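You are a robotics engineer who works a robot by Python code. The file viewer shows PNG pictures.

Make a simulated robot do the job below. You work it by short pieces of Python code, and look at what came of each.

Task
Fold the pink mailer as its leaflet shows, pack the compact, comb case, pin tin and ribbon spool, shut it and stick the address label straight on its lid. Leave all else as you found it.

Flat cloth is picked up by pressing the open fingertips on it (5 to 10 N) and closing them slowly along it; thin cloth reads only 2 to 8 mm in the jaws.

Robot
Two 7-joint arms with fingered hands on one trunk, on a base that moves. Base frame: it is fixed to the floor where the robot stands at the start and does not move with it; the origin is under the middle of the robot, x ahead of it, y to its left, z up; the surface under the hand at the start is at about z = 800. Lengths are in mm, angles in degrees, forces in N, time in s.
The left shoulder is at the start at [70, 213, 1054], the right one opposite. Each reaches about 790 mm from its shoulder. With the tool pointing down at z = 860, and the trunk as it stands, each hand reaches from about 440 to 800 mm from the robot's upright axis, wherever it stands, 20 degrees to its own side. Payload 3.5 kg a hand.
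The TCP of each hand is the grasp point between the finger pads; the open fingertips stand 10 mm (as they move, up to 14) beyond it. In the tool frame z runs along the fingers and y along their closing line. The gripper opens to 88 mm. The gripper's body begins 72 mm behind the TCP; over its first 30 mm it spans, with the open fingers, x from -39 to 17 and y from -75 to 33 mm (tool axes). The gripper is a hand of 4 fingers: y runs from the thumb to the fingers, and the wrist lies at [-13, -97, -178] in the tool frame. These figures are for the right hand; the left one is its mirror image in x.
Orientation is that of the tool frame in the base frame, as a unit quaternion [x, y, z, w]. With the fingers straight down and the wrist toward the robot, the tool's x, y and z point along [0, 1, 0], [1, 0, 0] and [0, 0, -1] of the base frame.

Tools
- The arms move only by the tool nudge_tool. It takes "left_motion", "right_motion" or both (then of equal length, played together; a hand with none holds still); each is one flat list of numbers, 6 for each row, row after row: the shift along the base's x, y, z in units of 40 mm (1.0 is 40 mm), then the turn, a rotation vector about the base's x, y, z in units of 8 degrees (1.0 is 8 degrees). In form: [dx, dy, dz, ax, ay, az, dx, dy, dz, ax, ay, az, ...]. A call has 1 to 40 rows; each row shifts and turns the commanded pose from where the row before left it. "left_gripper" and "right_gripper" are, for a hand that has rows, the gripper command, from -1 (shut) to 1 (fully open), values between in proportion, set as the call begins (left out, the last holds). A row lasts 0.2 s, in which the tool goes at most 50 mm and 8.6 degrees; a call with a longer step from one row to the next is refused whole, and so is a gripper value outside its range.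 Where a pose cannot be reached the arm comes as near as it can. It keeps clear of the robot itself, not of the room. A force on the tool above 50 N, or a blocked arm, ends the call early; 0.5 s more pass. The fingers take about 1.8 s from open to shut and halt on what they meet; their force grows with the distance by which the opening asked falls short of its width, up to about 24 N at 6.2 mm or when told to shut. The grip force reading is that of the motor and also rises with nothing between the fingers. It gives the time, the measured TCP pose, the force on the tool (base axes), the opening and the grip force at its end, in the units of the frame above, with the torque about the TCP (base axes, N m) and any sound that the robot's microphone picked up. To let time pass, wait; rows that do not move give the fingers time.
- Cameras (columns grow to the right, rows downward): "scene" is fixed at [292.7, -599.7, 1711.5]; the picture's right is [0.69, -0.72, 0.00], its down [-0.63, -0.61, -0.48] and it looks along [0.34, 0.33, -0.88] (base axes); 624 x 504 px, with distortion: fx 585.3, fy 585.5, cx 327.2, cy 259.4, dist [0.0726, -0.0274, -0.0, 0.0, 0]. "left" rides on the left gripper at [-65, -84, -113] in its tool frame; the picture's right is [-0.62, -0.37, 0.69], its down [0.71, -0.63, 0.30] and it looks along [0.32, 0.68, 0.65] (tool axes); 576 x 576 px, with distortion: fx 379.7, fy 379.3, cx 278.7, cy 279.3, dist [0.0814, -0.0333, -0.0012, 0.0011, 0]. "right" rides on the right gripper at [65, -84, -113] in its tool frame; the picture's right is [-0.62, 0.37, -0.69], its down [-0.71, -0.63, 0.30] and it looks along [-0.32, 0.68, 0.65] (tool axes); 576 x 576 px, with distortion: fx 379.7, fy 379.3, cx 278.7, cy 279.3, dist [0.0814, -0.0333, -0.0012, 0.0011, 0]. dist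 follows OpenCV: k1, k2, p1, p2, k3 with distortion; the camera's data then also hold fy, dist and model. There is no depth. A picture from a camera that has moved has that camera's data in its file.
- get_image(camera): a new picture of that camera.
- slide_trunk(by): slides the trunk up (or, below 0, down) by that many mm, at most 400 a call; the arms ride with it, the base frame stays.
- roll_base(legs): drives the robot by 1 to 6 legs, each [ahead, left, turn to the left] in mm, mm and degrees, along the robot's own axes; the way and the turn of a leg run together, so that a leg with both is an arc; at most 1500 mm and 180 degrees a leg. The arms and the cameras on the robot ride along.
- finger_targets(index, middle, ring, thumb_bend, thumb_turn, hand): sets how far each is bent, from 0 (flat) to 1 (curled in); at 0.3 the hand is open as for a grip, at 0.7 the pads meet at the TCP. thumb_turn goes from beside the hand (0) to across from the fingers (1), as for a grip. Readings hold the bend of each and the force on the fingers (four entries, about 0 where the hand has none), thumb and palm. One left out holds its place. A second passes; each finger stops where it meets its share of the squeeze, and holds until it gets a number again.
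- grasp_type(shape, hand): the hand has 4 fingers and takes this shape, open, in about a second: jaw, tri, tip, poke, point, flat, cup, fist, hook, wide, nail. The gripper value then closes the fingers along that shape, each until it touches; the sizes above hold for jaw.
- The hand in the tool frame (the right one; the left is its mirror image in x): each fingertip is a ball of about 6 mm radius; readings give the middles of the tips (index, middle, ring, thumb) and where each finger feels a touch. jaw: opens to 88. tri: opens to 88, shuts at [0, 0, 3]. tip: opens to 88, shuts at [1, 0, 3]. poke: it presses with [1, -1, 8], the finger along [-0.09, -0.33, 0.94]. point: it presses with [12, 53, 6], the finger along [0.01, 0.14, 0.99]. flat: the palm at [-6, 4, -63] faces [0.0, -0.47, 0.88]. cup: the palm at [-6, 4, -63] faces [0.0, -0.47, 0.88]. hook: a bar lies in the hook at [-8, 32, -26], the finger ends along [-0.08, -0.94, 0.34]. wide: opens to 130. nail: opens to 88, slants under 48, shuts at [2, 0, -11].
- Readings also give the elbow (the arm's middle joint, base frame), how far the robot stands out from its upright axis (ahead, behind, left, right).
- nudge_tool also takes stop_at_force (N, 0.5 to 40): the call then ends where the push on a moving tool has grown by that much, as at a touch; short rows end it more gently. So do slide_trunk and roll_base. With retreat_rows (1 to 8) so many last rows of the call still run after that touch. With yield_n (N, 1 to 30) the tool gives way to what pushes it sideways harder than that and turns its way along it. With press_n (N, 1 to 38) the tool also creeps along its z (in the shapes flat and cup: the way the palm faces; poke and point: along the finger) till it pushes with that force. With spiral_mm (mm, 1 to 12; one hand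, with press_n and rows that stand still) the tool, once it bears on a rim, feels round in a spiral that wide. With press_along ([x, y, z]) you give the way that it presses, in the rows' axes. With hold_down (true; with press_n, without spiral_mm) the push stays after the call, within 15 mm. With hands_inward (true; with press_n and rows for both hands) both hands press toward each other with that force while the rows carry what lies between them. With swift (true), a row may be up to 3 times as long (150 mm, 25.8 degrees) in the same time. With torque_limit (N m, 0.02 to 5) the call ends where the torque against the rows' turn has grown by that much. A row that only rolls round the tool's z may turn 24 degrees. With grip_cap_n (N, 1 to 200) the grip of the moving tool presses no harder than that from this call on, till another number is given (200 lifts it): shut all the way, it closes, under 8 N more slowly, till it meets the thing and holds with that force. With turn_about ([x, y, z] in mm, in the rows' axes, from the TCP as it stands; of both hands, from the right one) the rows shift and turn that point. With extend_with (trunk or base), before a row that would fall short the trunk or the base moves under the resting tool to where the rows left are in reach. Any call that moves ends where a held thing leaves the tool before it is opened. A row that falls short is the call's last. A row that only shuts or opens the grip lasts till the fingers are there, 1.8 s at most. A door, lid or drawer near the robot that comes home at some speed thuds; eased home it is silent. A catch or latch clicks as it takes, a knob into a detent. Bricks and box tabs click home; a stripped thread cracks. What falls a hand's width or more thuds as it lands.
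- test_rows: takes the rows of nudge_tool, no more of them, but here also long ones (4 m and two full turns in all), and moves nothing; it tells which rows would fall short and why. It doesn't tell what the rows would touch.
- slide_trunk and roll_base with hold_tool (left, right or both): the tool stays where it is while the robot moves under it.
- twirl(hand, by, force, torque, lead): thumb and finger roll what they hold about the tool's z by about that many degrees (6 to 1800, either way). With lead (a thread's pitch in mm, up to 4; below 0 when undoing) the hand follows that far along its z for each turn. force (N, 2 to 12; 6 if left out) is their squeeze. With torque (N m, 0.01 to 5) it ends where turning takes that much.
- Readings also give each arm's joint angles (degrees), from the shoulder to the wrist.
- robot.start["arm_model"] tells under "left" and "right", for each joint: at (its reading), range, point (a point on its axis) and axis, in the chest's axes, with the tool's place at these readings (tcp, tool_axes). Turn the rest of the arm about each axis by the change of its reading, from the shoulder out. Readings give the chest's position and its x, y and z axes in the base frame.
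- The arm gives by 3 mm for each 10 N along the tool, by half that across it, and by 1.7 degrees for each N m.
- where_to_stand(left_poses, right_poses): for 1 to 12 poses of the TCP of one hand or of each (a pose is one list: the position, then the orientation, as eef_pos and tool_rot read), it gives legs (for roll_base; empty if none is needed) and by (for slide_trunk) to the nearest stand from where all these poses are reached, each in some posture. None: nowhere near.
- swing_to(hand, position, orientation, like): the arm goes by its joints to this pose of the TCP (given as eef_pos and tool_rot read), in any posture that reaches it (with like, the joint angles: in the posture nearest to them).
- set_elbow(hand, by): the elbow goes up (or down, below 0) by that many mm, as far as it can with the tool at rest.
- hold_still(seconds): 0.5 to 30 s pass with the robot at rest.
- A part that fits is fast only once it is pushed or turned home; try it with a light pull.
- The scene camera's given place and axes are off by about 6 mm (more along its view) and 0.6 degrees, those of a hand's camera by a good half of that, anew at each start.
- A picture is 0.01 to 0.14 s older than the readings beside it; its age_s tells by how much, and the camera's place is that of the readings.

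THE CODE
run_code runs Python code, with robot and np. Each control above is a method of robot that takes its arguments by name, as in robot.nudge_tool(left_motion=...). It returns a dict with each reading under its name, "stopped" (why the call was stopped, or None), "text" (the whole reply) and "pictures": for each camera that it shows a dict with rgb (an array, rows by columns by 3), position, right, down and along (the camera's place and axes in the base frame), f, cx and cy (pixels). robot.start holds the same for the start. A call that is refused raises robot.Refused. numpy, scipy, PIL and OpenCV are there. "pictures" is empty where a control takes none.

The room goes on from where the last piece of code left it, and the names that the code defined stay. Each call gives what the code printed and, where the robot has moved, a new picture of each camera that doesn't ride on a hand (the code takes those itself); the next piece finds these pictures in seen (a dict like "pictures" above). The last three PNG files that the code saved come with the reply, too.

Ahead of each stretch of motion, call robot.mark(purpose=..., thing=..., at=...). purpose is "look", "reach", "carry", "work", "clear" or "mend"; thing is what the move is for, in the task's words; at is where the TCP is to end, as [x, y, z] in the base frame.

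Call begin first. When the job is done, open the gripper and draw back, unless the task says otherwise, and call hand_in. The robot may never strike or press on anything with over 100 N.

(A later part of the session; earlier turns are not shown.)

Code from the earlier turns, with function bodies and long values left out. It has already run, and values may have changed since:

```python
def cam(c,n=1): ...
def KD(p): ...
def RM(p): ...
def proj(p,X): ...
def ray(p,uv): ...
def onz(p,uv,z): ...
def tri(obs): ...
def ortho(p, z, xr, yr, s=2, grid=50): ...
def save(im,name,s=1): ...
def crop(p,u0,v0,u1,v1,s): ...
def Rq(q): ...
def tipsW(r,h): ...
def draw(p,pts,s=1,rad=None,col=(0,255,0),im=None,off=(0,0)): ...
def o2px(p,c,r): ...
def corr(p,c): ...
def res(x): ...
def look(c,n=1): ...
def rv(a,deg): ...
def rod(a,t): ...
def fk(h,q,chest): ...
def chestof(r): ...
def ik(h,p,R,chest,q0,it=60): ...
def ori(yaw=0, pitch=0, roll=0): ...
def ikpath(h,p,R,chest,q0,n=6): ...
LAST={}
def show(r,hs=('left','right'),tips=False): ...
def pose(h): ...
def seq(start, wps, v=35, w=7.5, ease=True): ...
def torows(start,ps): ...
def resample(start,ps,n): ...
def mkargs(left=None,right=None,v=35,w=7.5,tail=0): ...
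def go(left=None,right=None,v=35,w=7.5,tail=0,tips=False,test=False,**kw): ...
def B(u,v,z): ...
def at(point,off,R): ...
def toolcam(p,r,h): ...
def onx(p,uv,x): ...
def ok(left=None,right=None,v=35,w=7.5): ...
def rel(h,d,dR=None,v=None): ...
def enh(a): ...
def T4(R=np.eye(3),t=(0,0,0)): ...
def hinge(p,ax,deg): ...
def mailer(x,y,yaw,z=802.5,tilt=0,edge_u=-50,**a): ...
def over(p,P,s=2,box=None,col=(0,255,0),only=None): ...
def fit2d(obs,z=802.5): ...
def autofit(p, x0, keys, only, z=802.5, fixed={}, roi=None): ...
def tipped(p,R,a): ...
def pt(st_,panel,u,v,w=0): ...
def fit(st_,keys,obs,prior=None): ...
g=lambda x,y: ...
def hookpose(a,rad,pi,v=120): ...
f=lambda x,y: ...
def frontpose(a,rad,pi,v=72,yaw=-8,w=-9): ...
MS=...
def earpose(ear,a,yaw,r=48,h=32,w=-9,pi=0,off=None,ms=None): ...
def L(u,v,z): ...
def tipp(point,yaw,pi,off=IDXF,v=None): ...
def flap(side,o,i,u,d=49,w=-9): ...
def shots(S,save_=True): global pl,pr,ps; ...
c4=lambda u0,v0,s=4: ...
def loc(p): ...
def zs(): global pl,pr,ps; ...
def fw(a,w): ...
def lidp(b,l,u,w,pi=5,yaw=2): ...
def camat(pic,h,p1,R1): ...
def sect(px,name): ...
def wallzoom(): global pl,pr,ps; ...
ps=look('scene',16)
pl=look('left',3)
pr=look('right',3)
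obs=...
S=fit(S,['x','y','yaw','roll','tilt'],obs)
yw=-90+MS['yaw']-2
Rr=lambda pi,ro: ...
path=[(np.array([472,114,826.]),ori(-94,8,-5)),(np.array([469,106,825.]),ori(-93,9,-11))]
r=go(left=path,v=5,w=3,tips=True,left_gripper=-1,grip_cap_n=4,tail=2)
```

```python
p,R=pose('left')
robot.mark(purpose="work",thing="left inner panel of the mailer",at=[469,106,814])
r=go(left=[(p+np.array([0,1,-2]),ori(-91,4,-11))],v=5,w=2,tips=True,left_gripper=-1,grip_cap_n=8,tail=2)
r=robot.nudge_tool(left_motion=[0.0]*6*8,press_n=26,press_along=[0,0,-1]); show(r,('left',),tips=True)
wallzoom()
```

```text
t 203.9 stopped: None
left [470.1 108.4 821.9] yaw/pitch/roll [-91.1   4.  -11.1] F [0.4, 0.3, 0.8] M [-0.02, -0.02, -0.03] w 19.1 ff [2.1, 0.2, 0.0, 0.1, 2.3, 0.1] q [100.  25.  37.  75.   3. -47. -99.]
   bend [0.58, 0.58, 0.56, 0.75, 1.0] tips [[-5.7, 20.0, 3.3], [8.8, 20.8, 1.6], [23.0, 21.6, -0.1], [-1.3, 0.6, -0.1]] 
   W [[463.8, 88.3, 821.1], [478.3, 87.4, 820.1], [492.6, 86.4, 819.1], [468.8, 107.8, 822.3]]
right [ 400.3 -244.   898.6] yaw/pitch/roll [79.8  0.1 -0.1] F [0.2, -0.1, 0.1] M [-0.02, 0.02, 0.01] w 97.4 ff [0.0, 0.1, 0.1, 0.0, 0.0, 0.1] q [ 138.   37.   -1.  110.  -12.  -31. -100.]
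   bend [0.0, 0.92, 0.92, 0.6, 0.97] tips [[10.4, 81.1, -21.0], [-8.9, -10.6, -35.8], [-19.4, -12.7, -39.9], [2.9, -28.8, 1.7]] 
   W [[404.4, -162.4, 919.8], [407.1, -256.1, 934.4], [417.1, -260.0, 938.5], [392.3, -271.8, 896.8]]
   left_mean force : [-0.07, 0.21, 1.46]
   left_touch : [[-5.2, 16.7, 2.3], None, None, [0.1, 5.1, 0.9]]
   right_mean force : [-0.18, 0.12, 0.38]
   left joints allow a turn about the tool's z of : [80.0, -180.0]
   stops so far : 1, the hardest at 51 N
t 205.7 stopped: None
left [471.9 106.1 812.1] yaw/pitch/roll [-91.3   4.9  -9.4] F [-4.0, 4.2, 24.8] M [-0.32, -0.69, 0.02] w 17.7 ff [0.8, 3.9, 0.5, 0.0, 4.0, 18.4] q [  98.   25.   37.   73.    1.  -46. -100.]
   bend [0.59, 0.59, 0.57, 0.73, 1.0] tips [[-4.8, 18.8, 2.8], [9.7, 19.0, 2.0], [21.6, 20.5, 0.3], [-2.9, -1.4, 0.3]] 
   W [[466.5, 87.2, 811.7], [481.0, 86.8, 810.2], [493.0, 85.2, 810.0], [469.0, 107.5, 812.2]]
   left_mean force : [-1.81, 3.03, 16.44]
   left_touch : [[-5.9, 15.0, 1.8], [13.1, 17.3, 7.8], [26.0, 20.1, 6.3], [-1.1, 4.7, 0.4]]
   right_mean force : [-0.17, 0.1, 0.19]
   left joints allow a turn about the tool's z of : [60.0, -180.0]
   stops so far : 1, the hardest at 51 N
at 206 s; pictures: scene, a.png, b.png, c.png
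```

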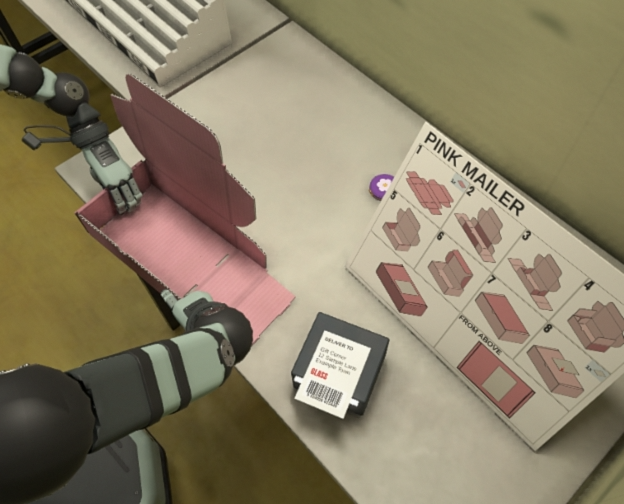

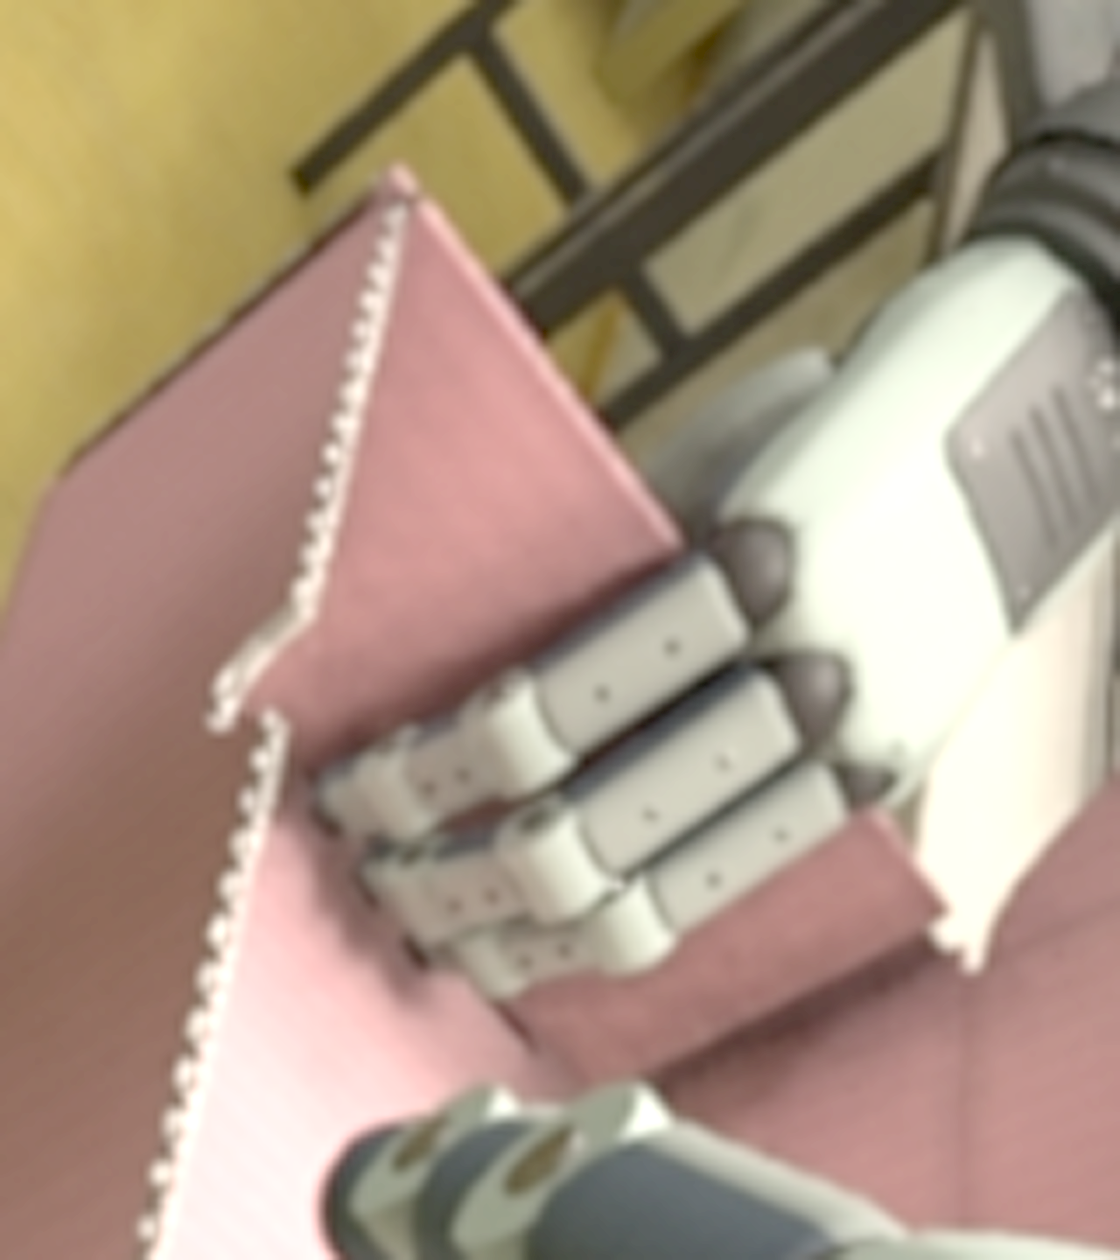

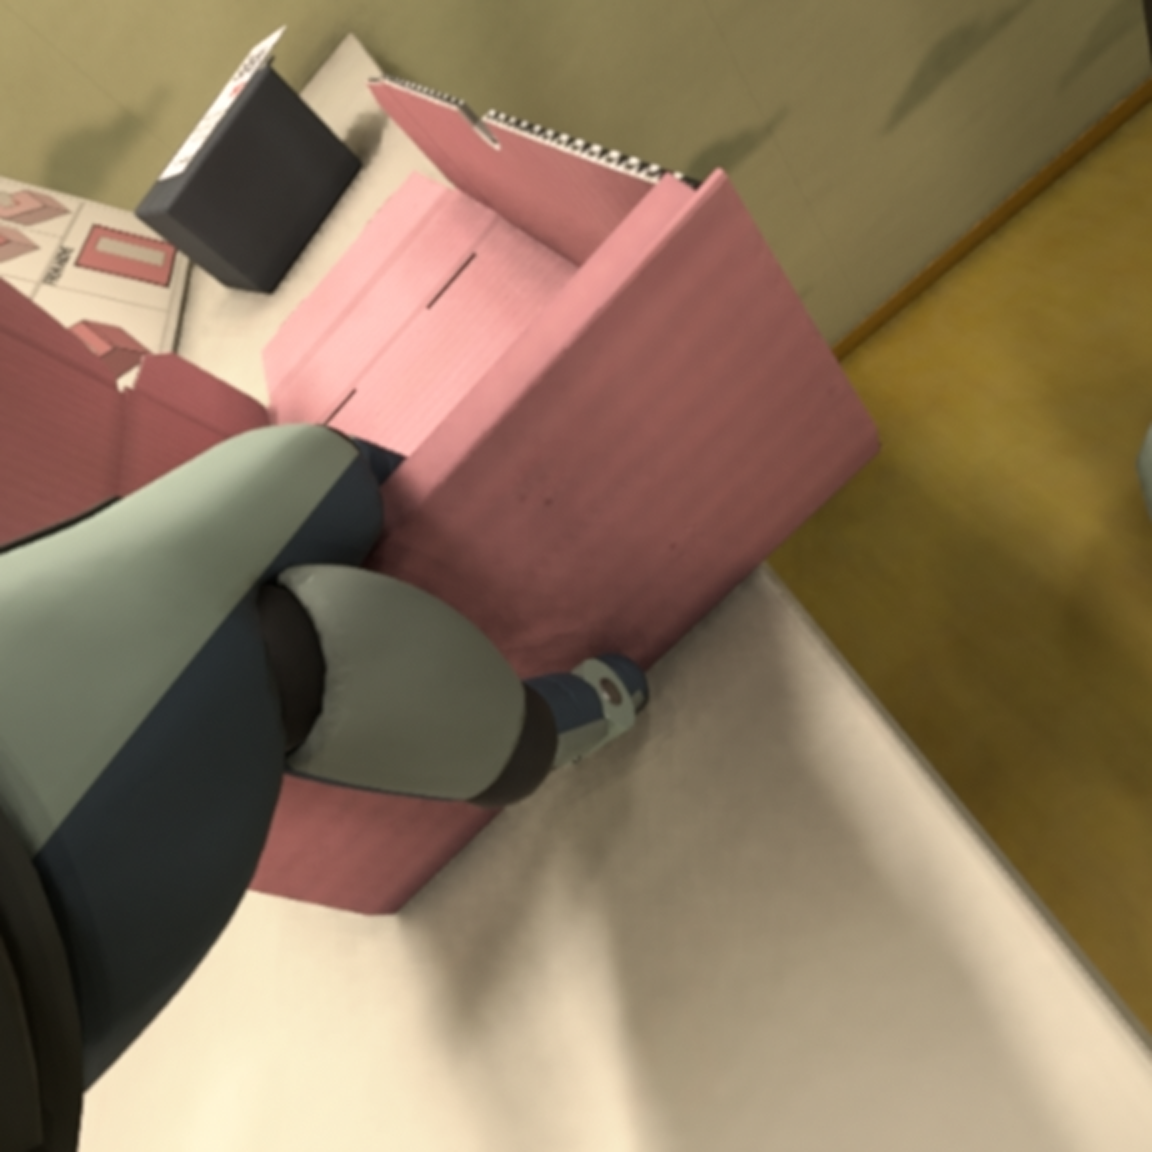

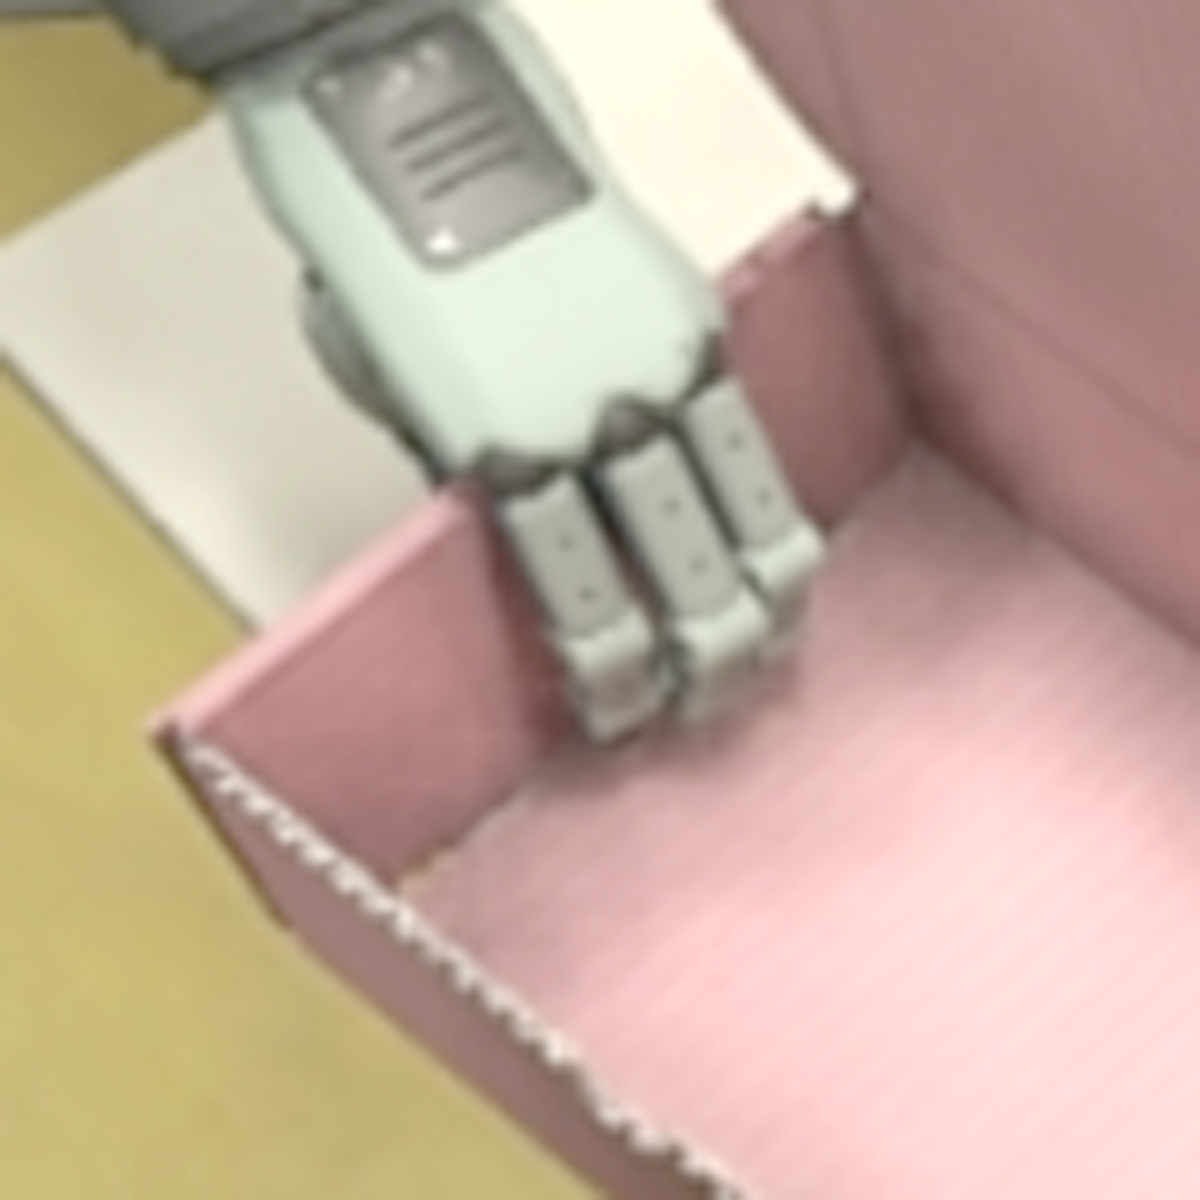

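```python
robot.mark(purpose="work",thing="left inner panel of the mailer",at=[471,106,812])
r=robot.nudge_tool(left_motion=[0.0]*6*5,left_gripper=-1,grip_cap_n=200,press_n=30,press_along=[0,0,-1]); show(r,('left',),tips=True)
wallzoom()
```

```text
t 206.9 stopped: None
left [472.4 106.6 811. ] yaw/pitch/roll [-91.7   5.2  -9.1] F [-2.7, 5.2, 29.3] M [-0.33, -0.74, -0.08] w 15.1 ff [10.4, 7.0, 2.1, 0.1, 21.2, 20.4] q [  98.   24.   37.   73.    1.  -46. -100.]
   bend [0.61, 0.62, 0.62, 0.74, 1.0] tips [[-4.9, 16.5, 2.2], [8.8, 16.5, 1.2], [21.8, 16.1, -0.7], [-1.8, 0.7, 0.2]] 
   W [[467.0, 90.1, 811.1], [480.6, 89.8, 809.9], [493.8, 90.0, 809.7], [470.6, 105.9, 811.2]]
   left_mean force : [-3.73, 5.59, 28.18]
   left_touch : [[-5.0, 13.2, 2.3], [11.1, 13.4, 4.6], [24.9, 15.5, 4.7], [-1.8, 3.6, -0.2]]
   right_mean force : [0.01, -0.09, 0.13]
   left joints allow a turn about the tool's z of : [60.0, -180.0]
   stops so far : 1, the hardest at 51 N
at 207 s; pictures: scene, a.png, b.png, c.png
```

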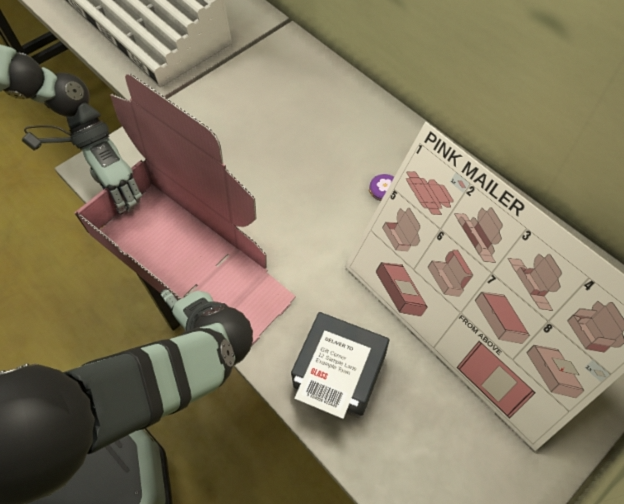

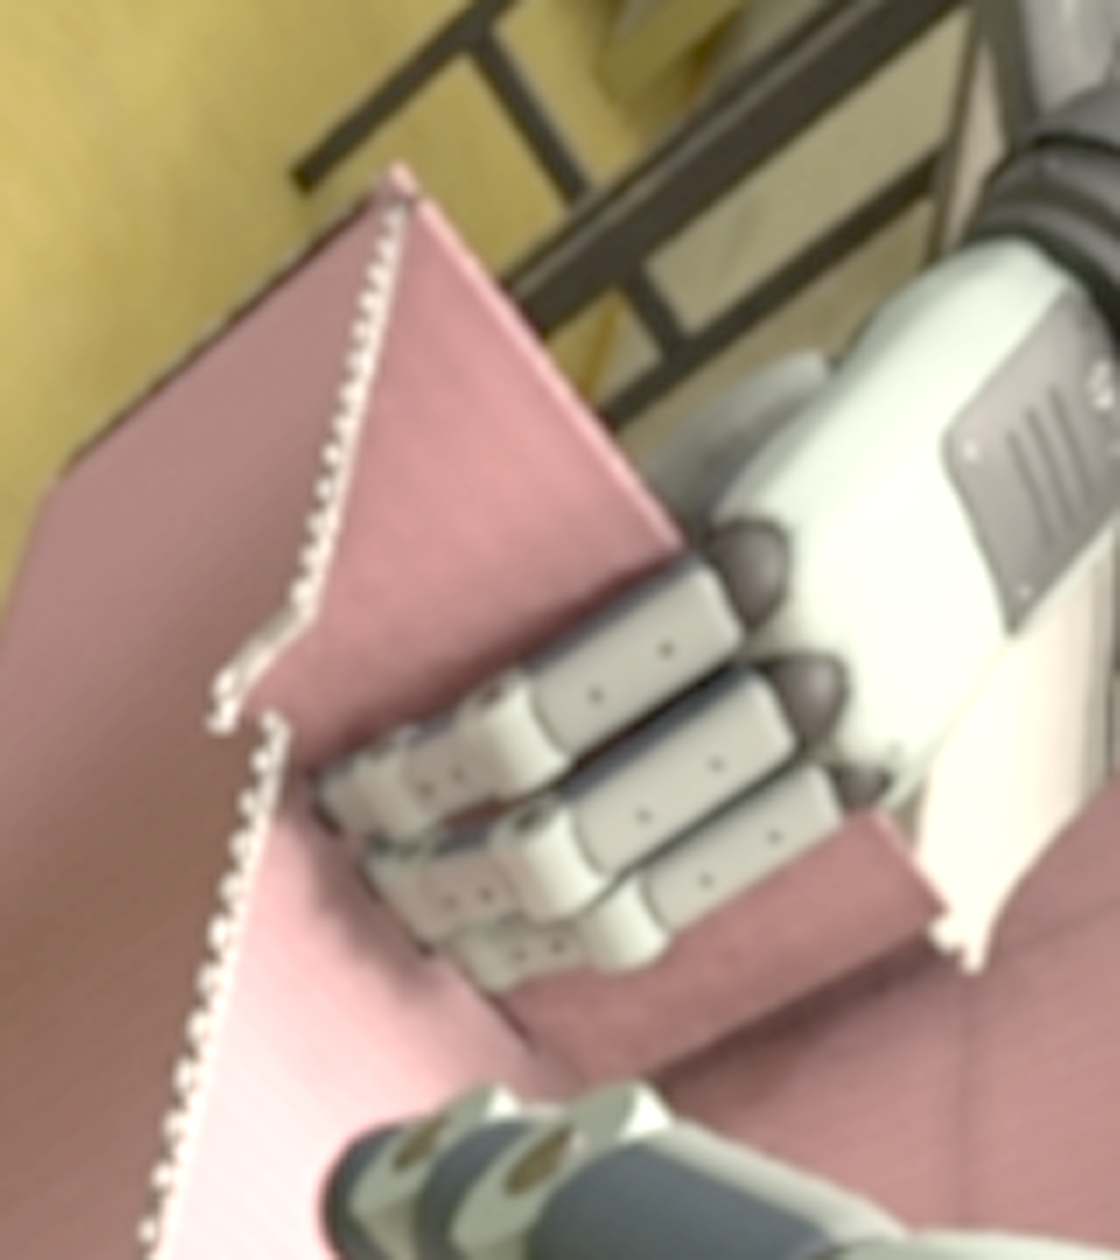

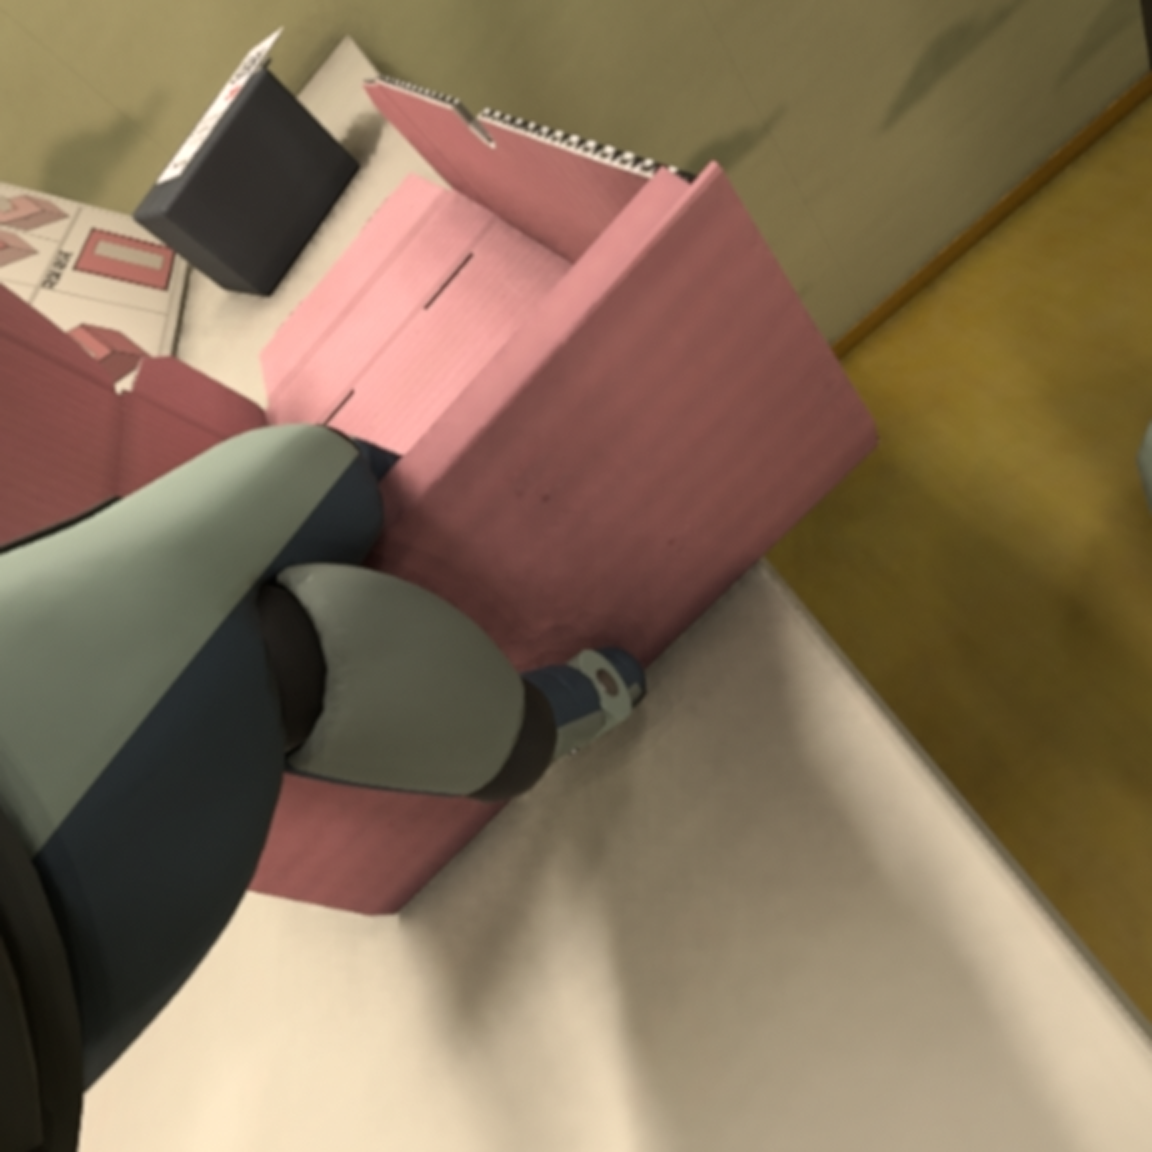

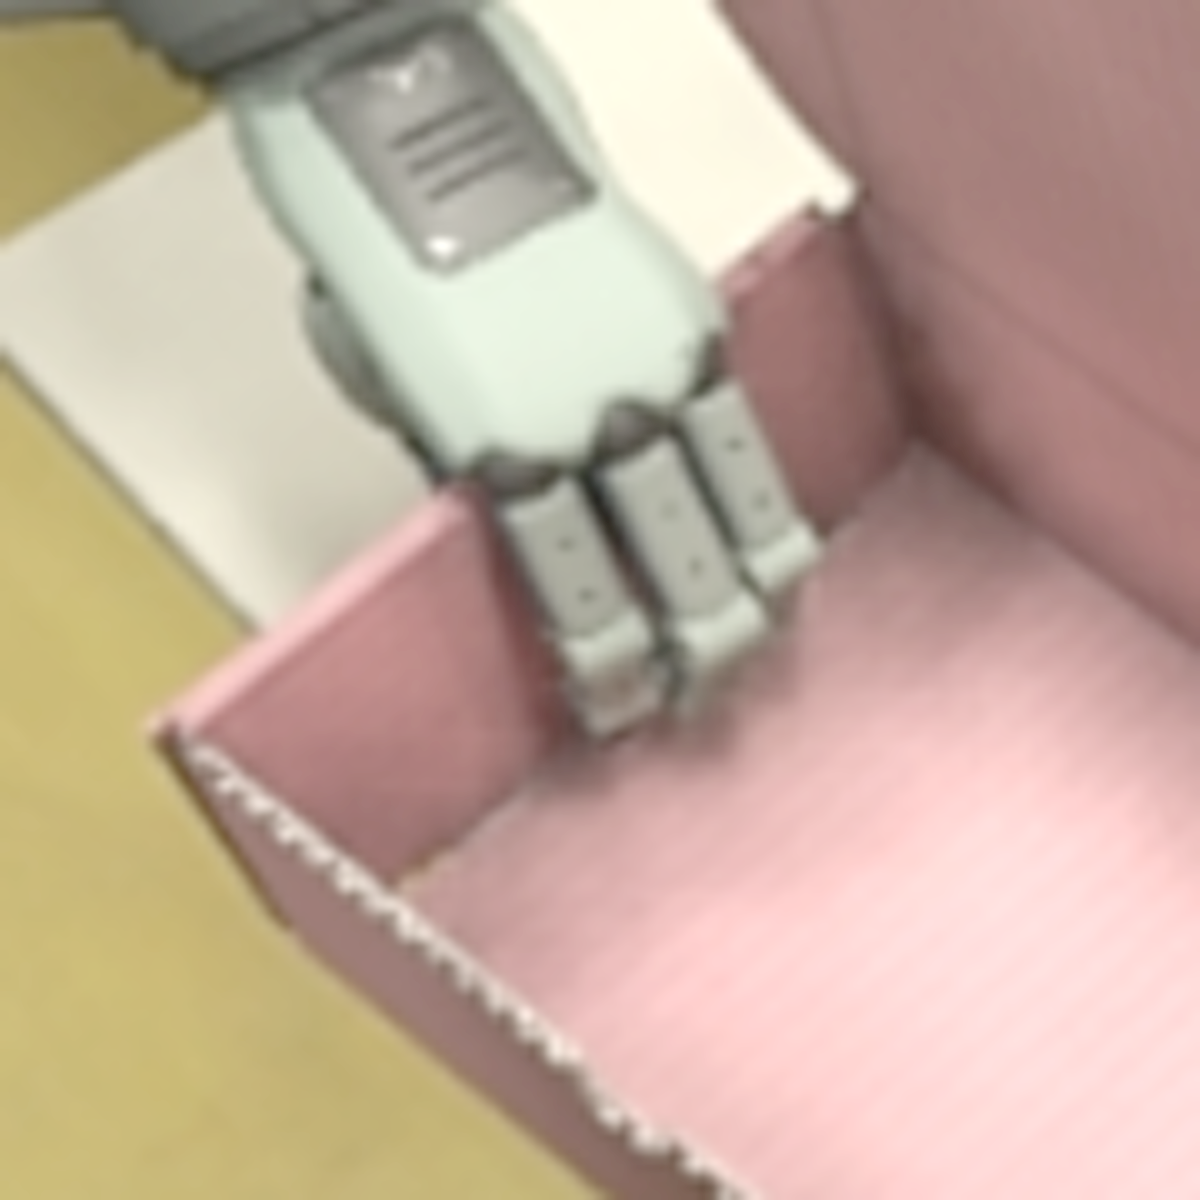

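```python
robot.mark(purpose="clear",thing="left side wall of the mailer",at=[471,104,826])
r=robot.nudge_tool(left_motion=[0.0]*6*3+[0,0,0.1,0,0,0]*3+[0,-0.03,0.12,0,0,0]*2,left_gripper=-0.1); show(r,('left',),tips=True)
wallzoom()
```

```text
t 211.2 stopped: None
left [467.9 104.8 817.5] yaw/pitch/roll [-91.4   3.9 -11.1] F [-0.4, -0.1, -1.3] M [0.01, 0.02, 0.02] w 39.3 ff [0.0, 0.3, 0.0, 0.0, 0.1, 0.1] q [100.  24.  36.  75.   2. -47. -98.]
   bend [0.52, 0.53, 0.52, 0.52, 1.0] tips [[-4.7, 26.5, 3.7], [9.9, 24.2, 3.1], [23.6, 26.5, 0.1], [-0.2, -27.4, 2.6]] 
   W [[462.3, 78.2, 816.6], [476.7, 80.2, 814.2], [490.7, 77.8, 814.6], [467.5, 132.0, 813.1]]
   left joints allow a turn about the tool's z of : [70.0, -180.0]
   stops so far : 1, the hardest at 51 N
at 211 s; pictures: scene, a.png, b.png, c.png
```

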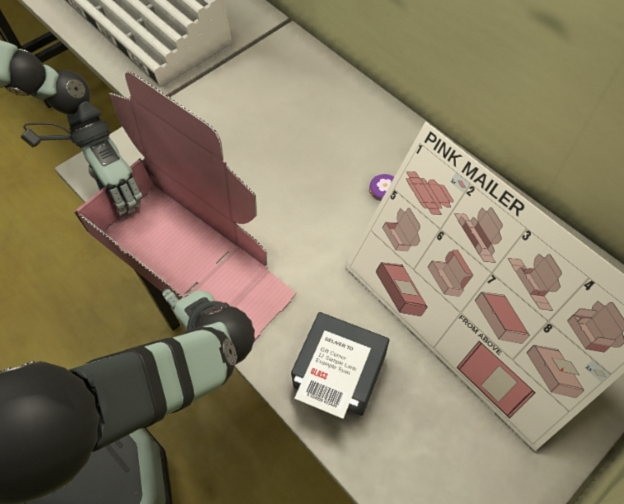

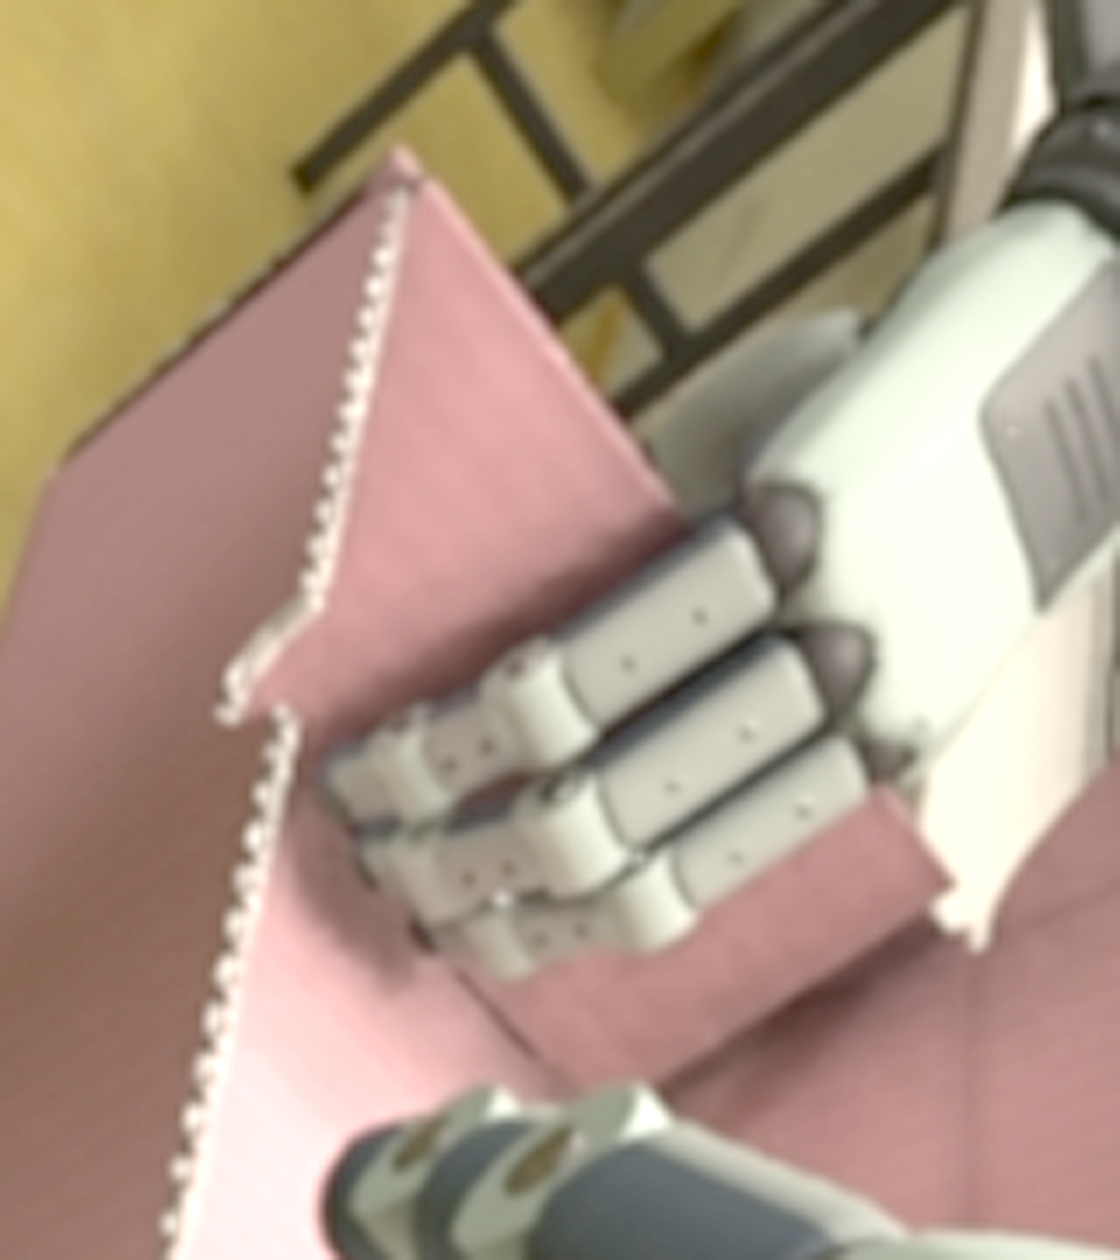

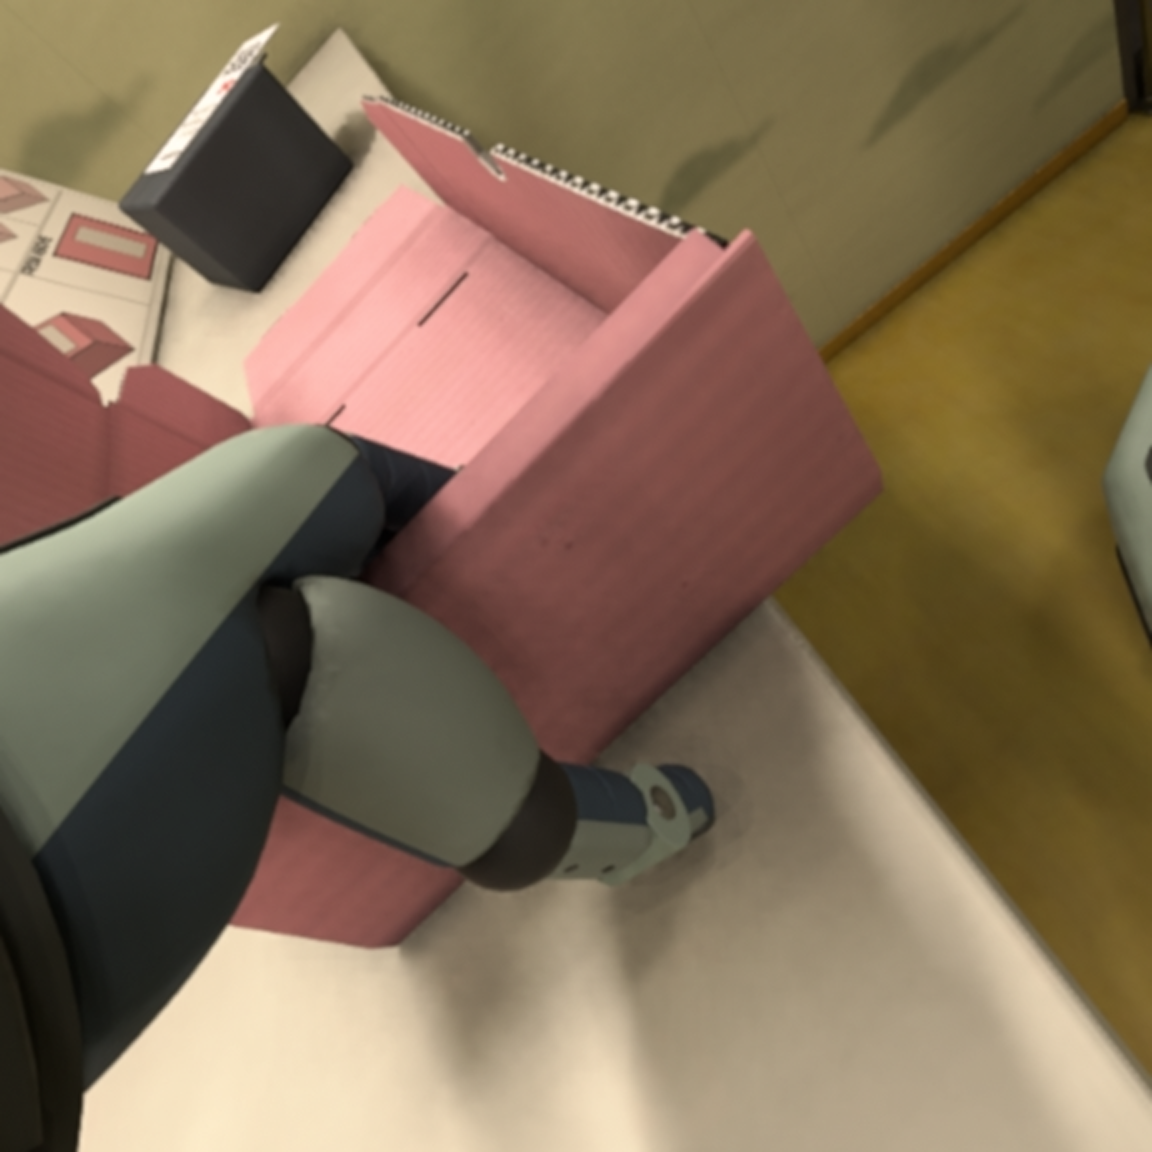

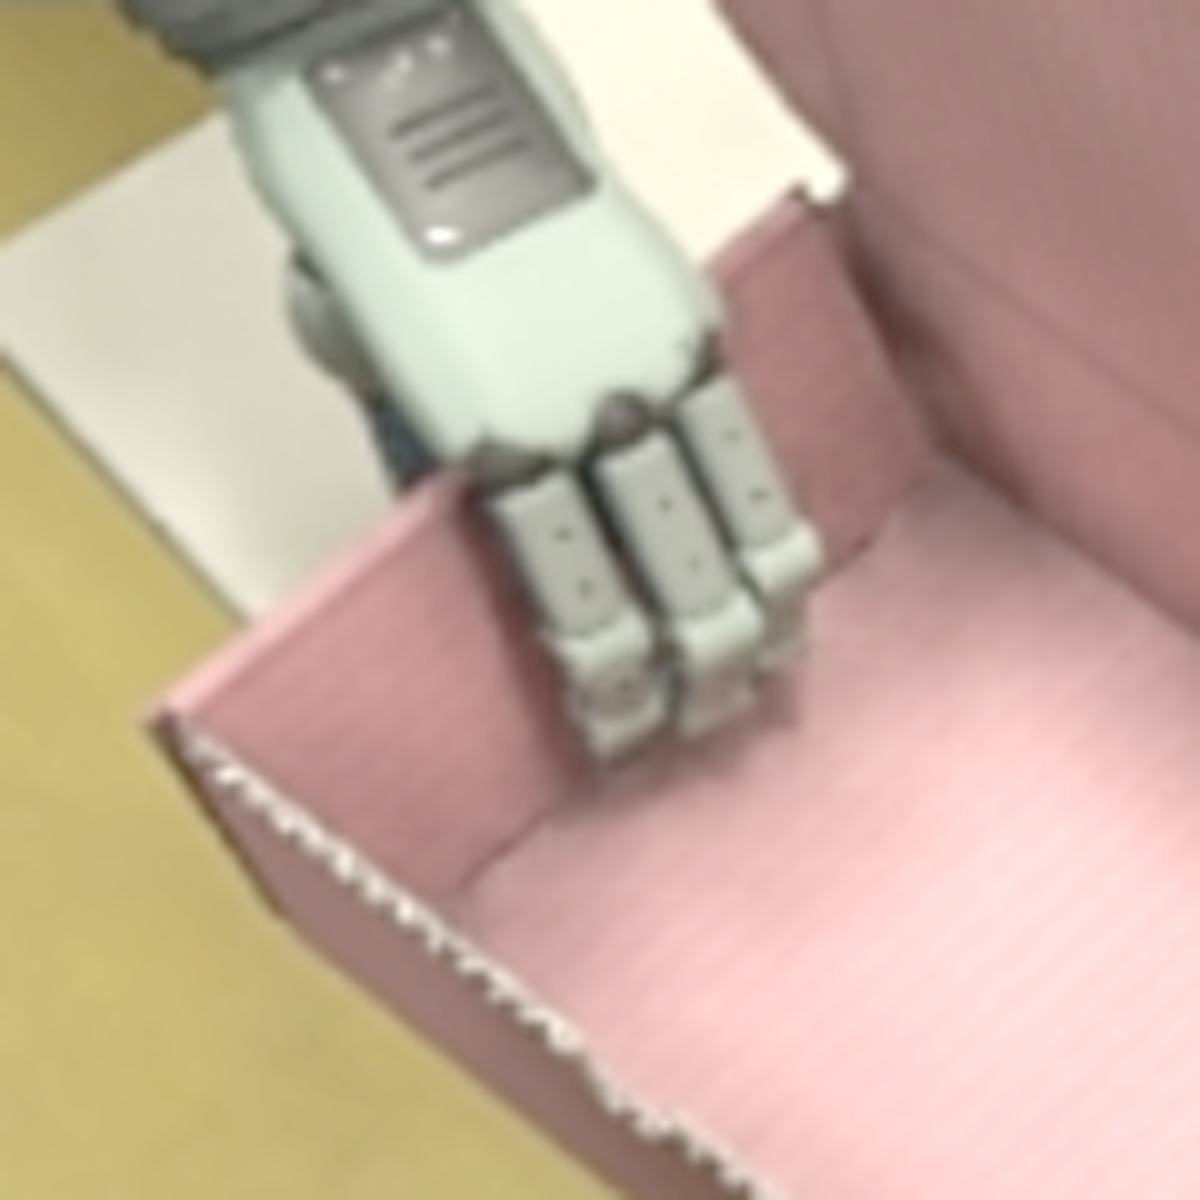

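```python
obs=[('oL',(-75,114,-3),pl,g(882,488)),('oL',(75,114,-3),pl,g(398,946)),('floor',(-54,-109.5),pl,g(467,274)),('floor',(-24.5,-109.5),pl,g(420,324)),('feR',(-124,-182.5),pl,g(364,100)),('iR',(-68,-256),pl,g(402,186)),('iR',(68,-256),ps,(295.5,296.5)),('beR',(124,-182.5),pl,g(157,365)),('beR',(124,-182.5),ps,(266.5,251)),('dR',(258,-163),ps,(255.5,196))]
S=dict(MS); S.update(x=484,y=-10,yaw=3)
S=fit(S,['x','y','yaw','f','b','lid'],obs)
MS.update({k:S[k] for k in ['x','y','yaw','f','b','lid']})
IDR=[10.4,81,-20.5]
P,M=mailer(**MS); save(over(ps,P,4,(30,40,350,380)),'a.png',1); save(over(pr,P,2),'b.png',1)
def earR(ear,a,yaw,r=48,h=38,w=-9): return earpose(ear,a,yaw,r,h,w,0,IDR)
e0=earR('beR',0,84,w=-19); 
appB=[(np.array([480,-255,890.]),ori(82,0)),(e0[0]+np.array([-8,-3,62]),e0[1]),(e0[0]+np.array([0,0,30]),e0[1]),e0+(20,)]
for x in appB: print(np.round(x[0]),np.round(x[0]+x[1]@np.array(IDR)))
print(P['dR'].round(0),P['beR'].round(0)); print(ok(right=appB))
```

```text
{'x': 482.5, 'y': -12.8, 'yaw': 4.8, 'tilt': 0, 'b': 81.6, 'lid': 2.7, 'f': 90.1, 'feL': 92, 'beL': 92, 'oL': 90, 'iL': 180} res [2.2 4.  1.9 1.5 3.4 2.3 2.8 4.3 2.1 1. ]
[ 480. -255.  890.] [ 481. -173.  910.]
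[ 588. -250.  879.] [ 586. -168.  899.]
[ 596. -247.  847.] [ 594. -165.  867.]
[ 596. -247.  817.] [ 594. -165.  837.]
[[ 575. -109.  870.]
 [ 576. -121.  873.]
 [ 578. -135.  883.]
 [ 582. -151.  903.]
 [ 586. -168.  930.]
 [ 591. -167.  985.]
 [ 588. -108. 1005.]] [[ 566. -120.  805.]
 [ 572. -184.  806.]
 [ 573. -188.  810.]
 [ 579. -188.  852.]
 [ 579. -163.  864.]
 [ 575. -119.  867.]]
TEST: right hand would fall short: row 10 (row 10: the arm is stretched; short by 8.0 mm and 0.0 degrees; the last pose is in reach with the trunk moved by -50.0 mm; with extend_with the robot looks for a place from which the rows are in reach)
right fingertips at the last pose, as now bent (base frame): [[593.0, -164.0, 838.0], [602.0, -258.0, 853.0], [613.0, -261.0, 857.0], [589.0, -275.0, 816.0]]
False
at 211 s; pictures: scene, a.png, b.png
```

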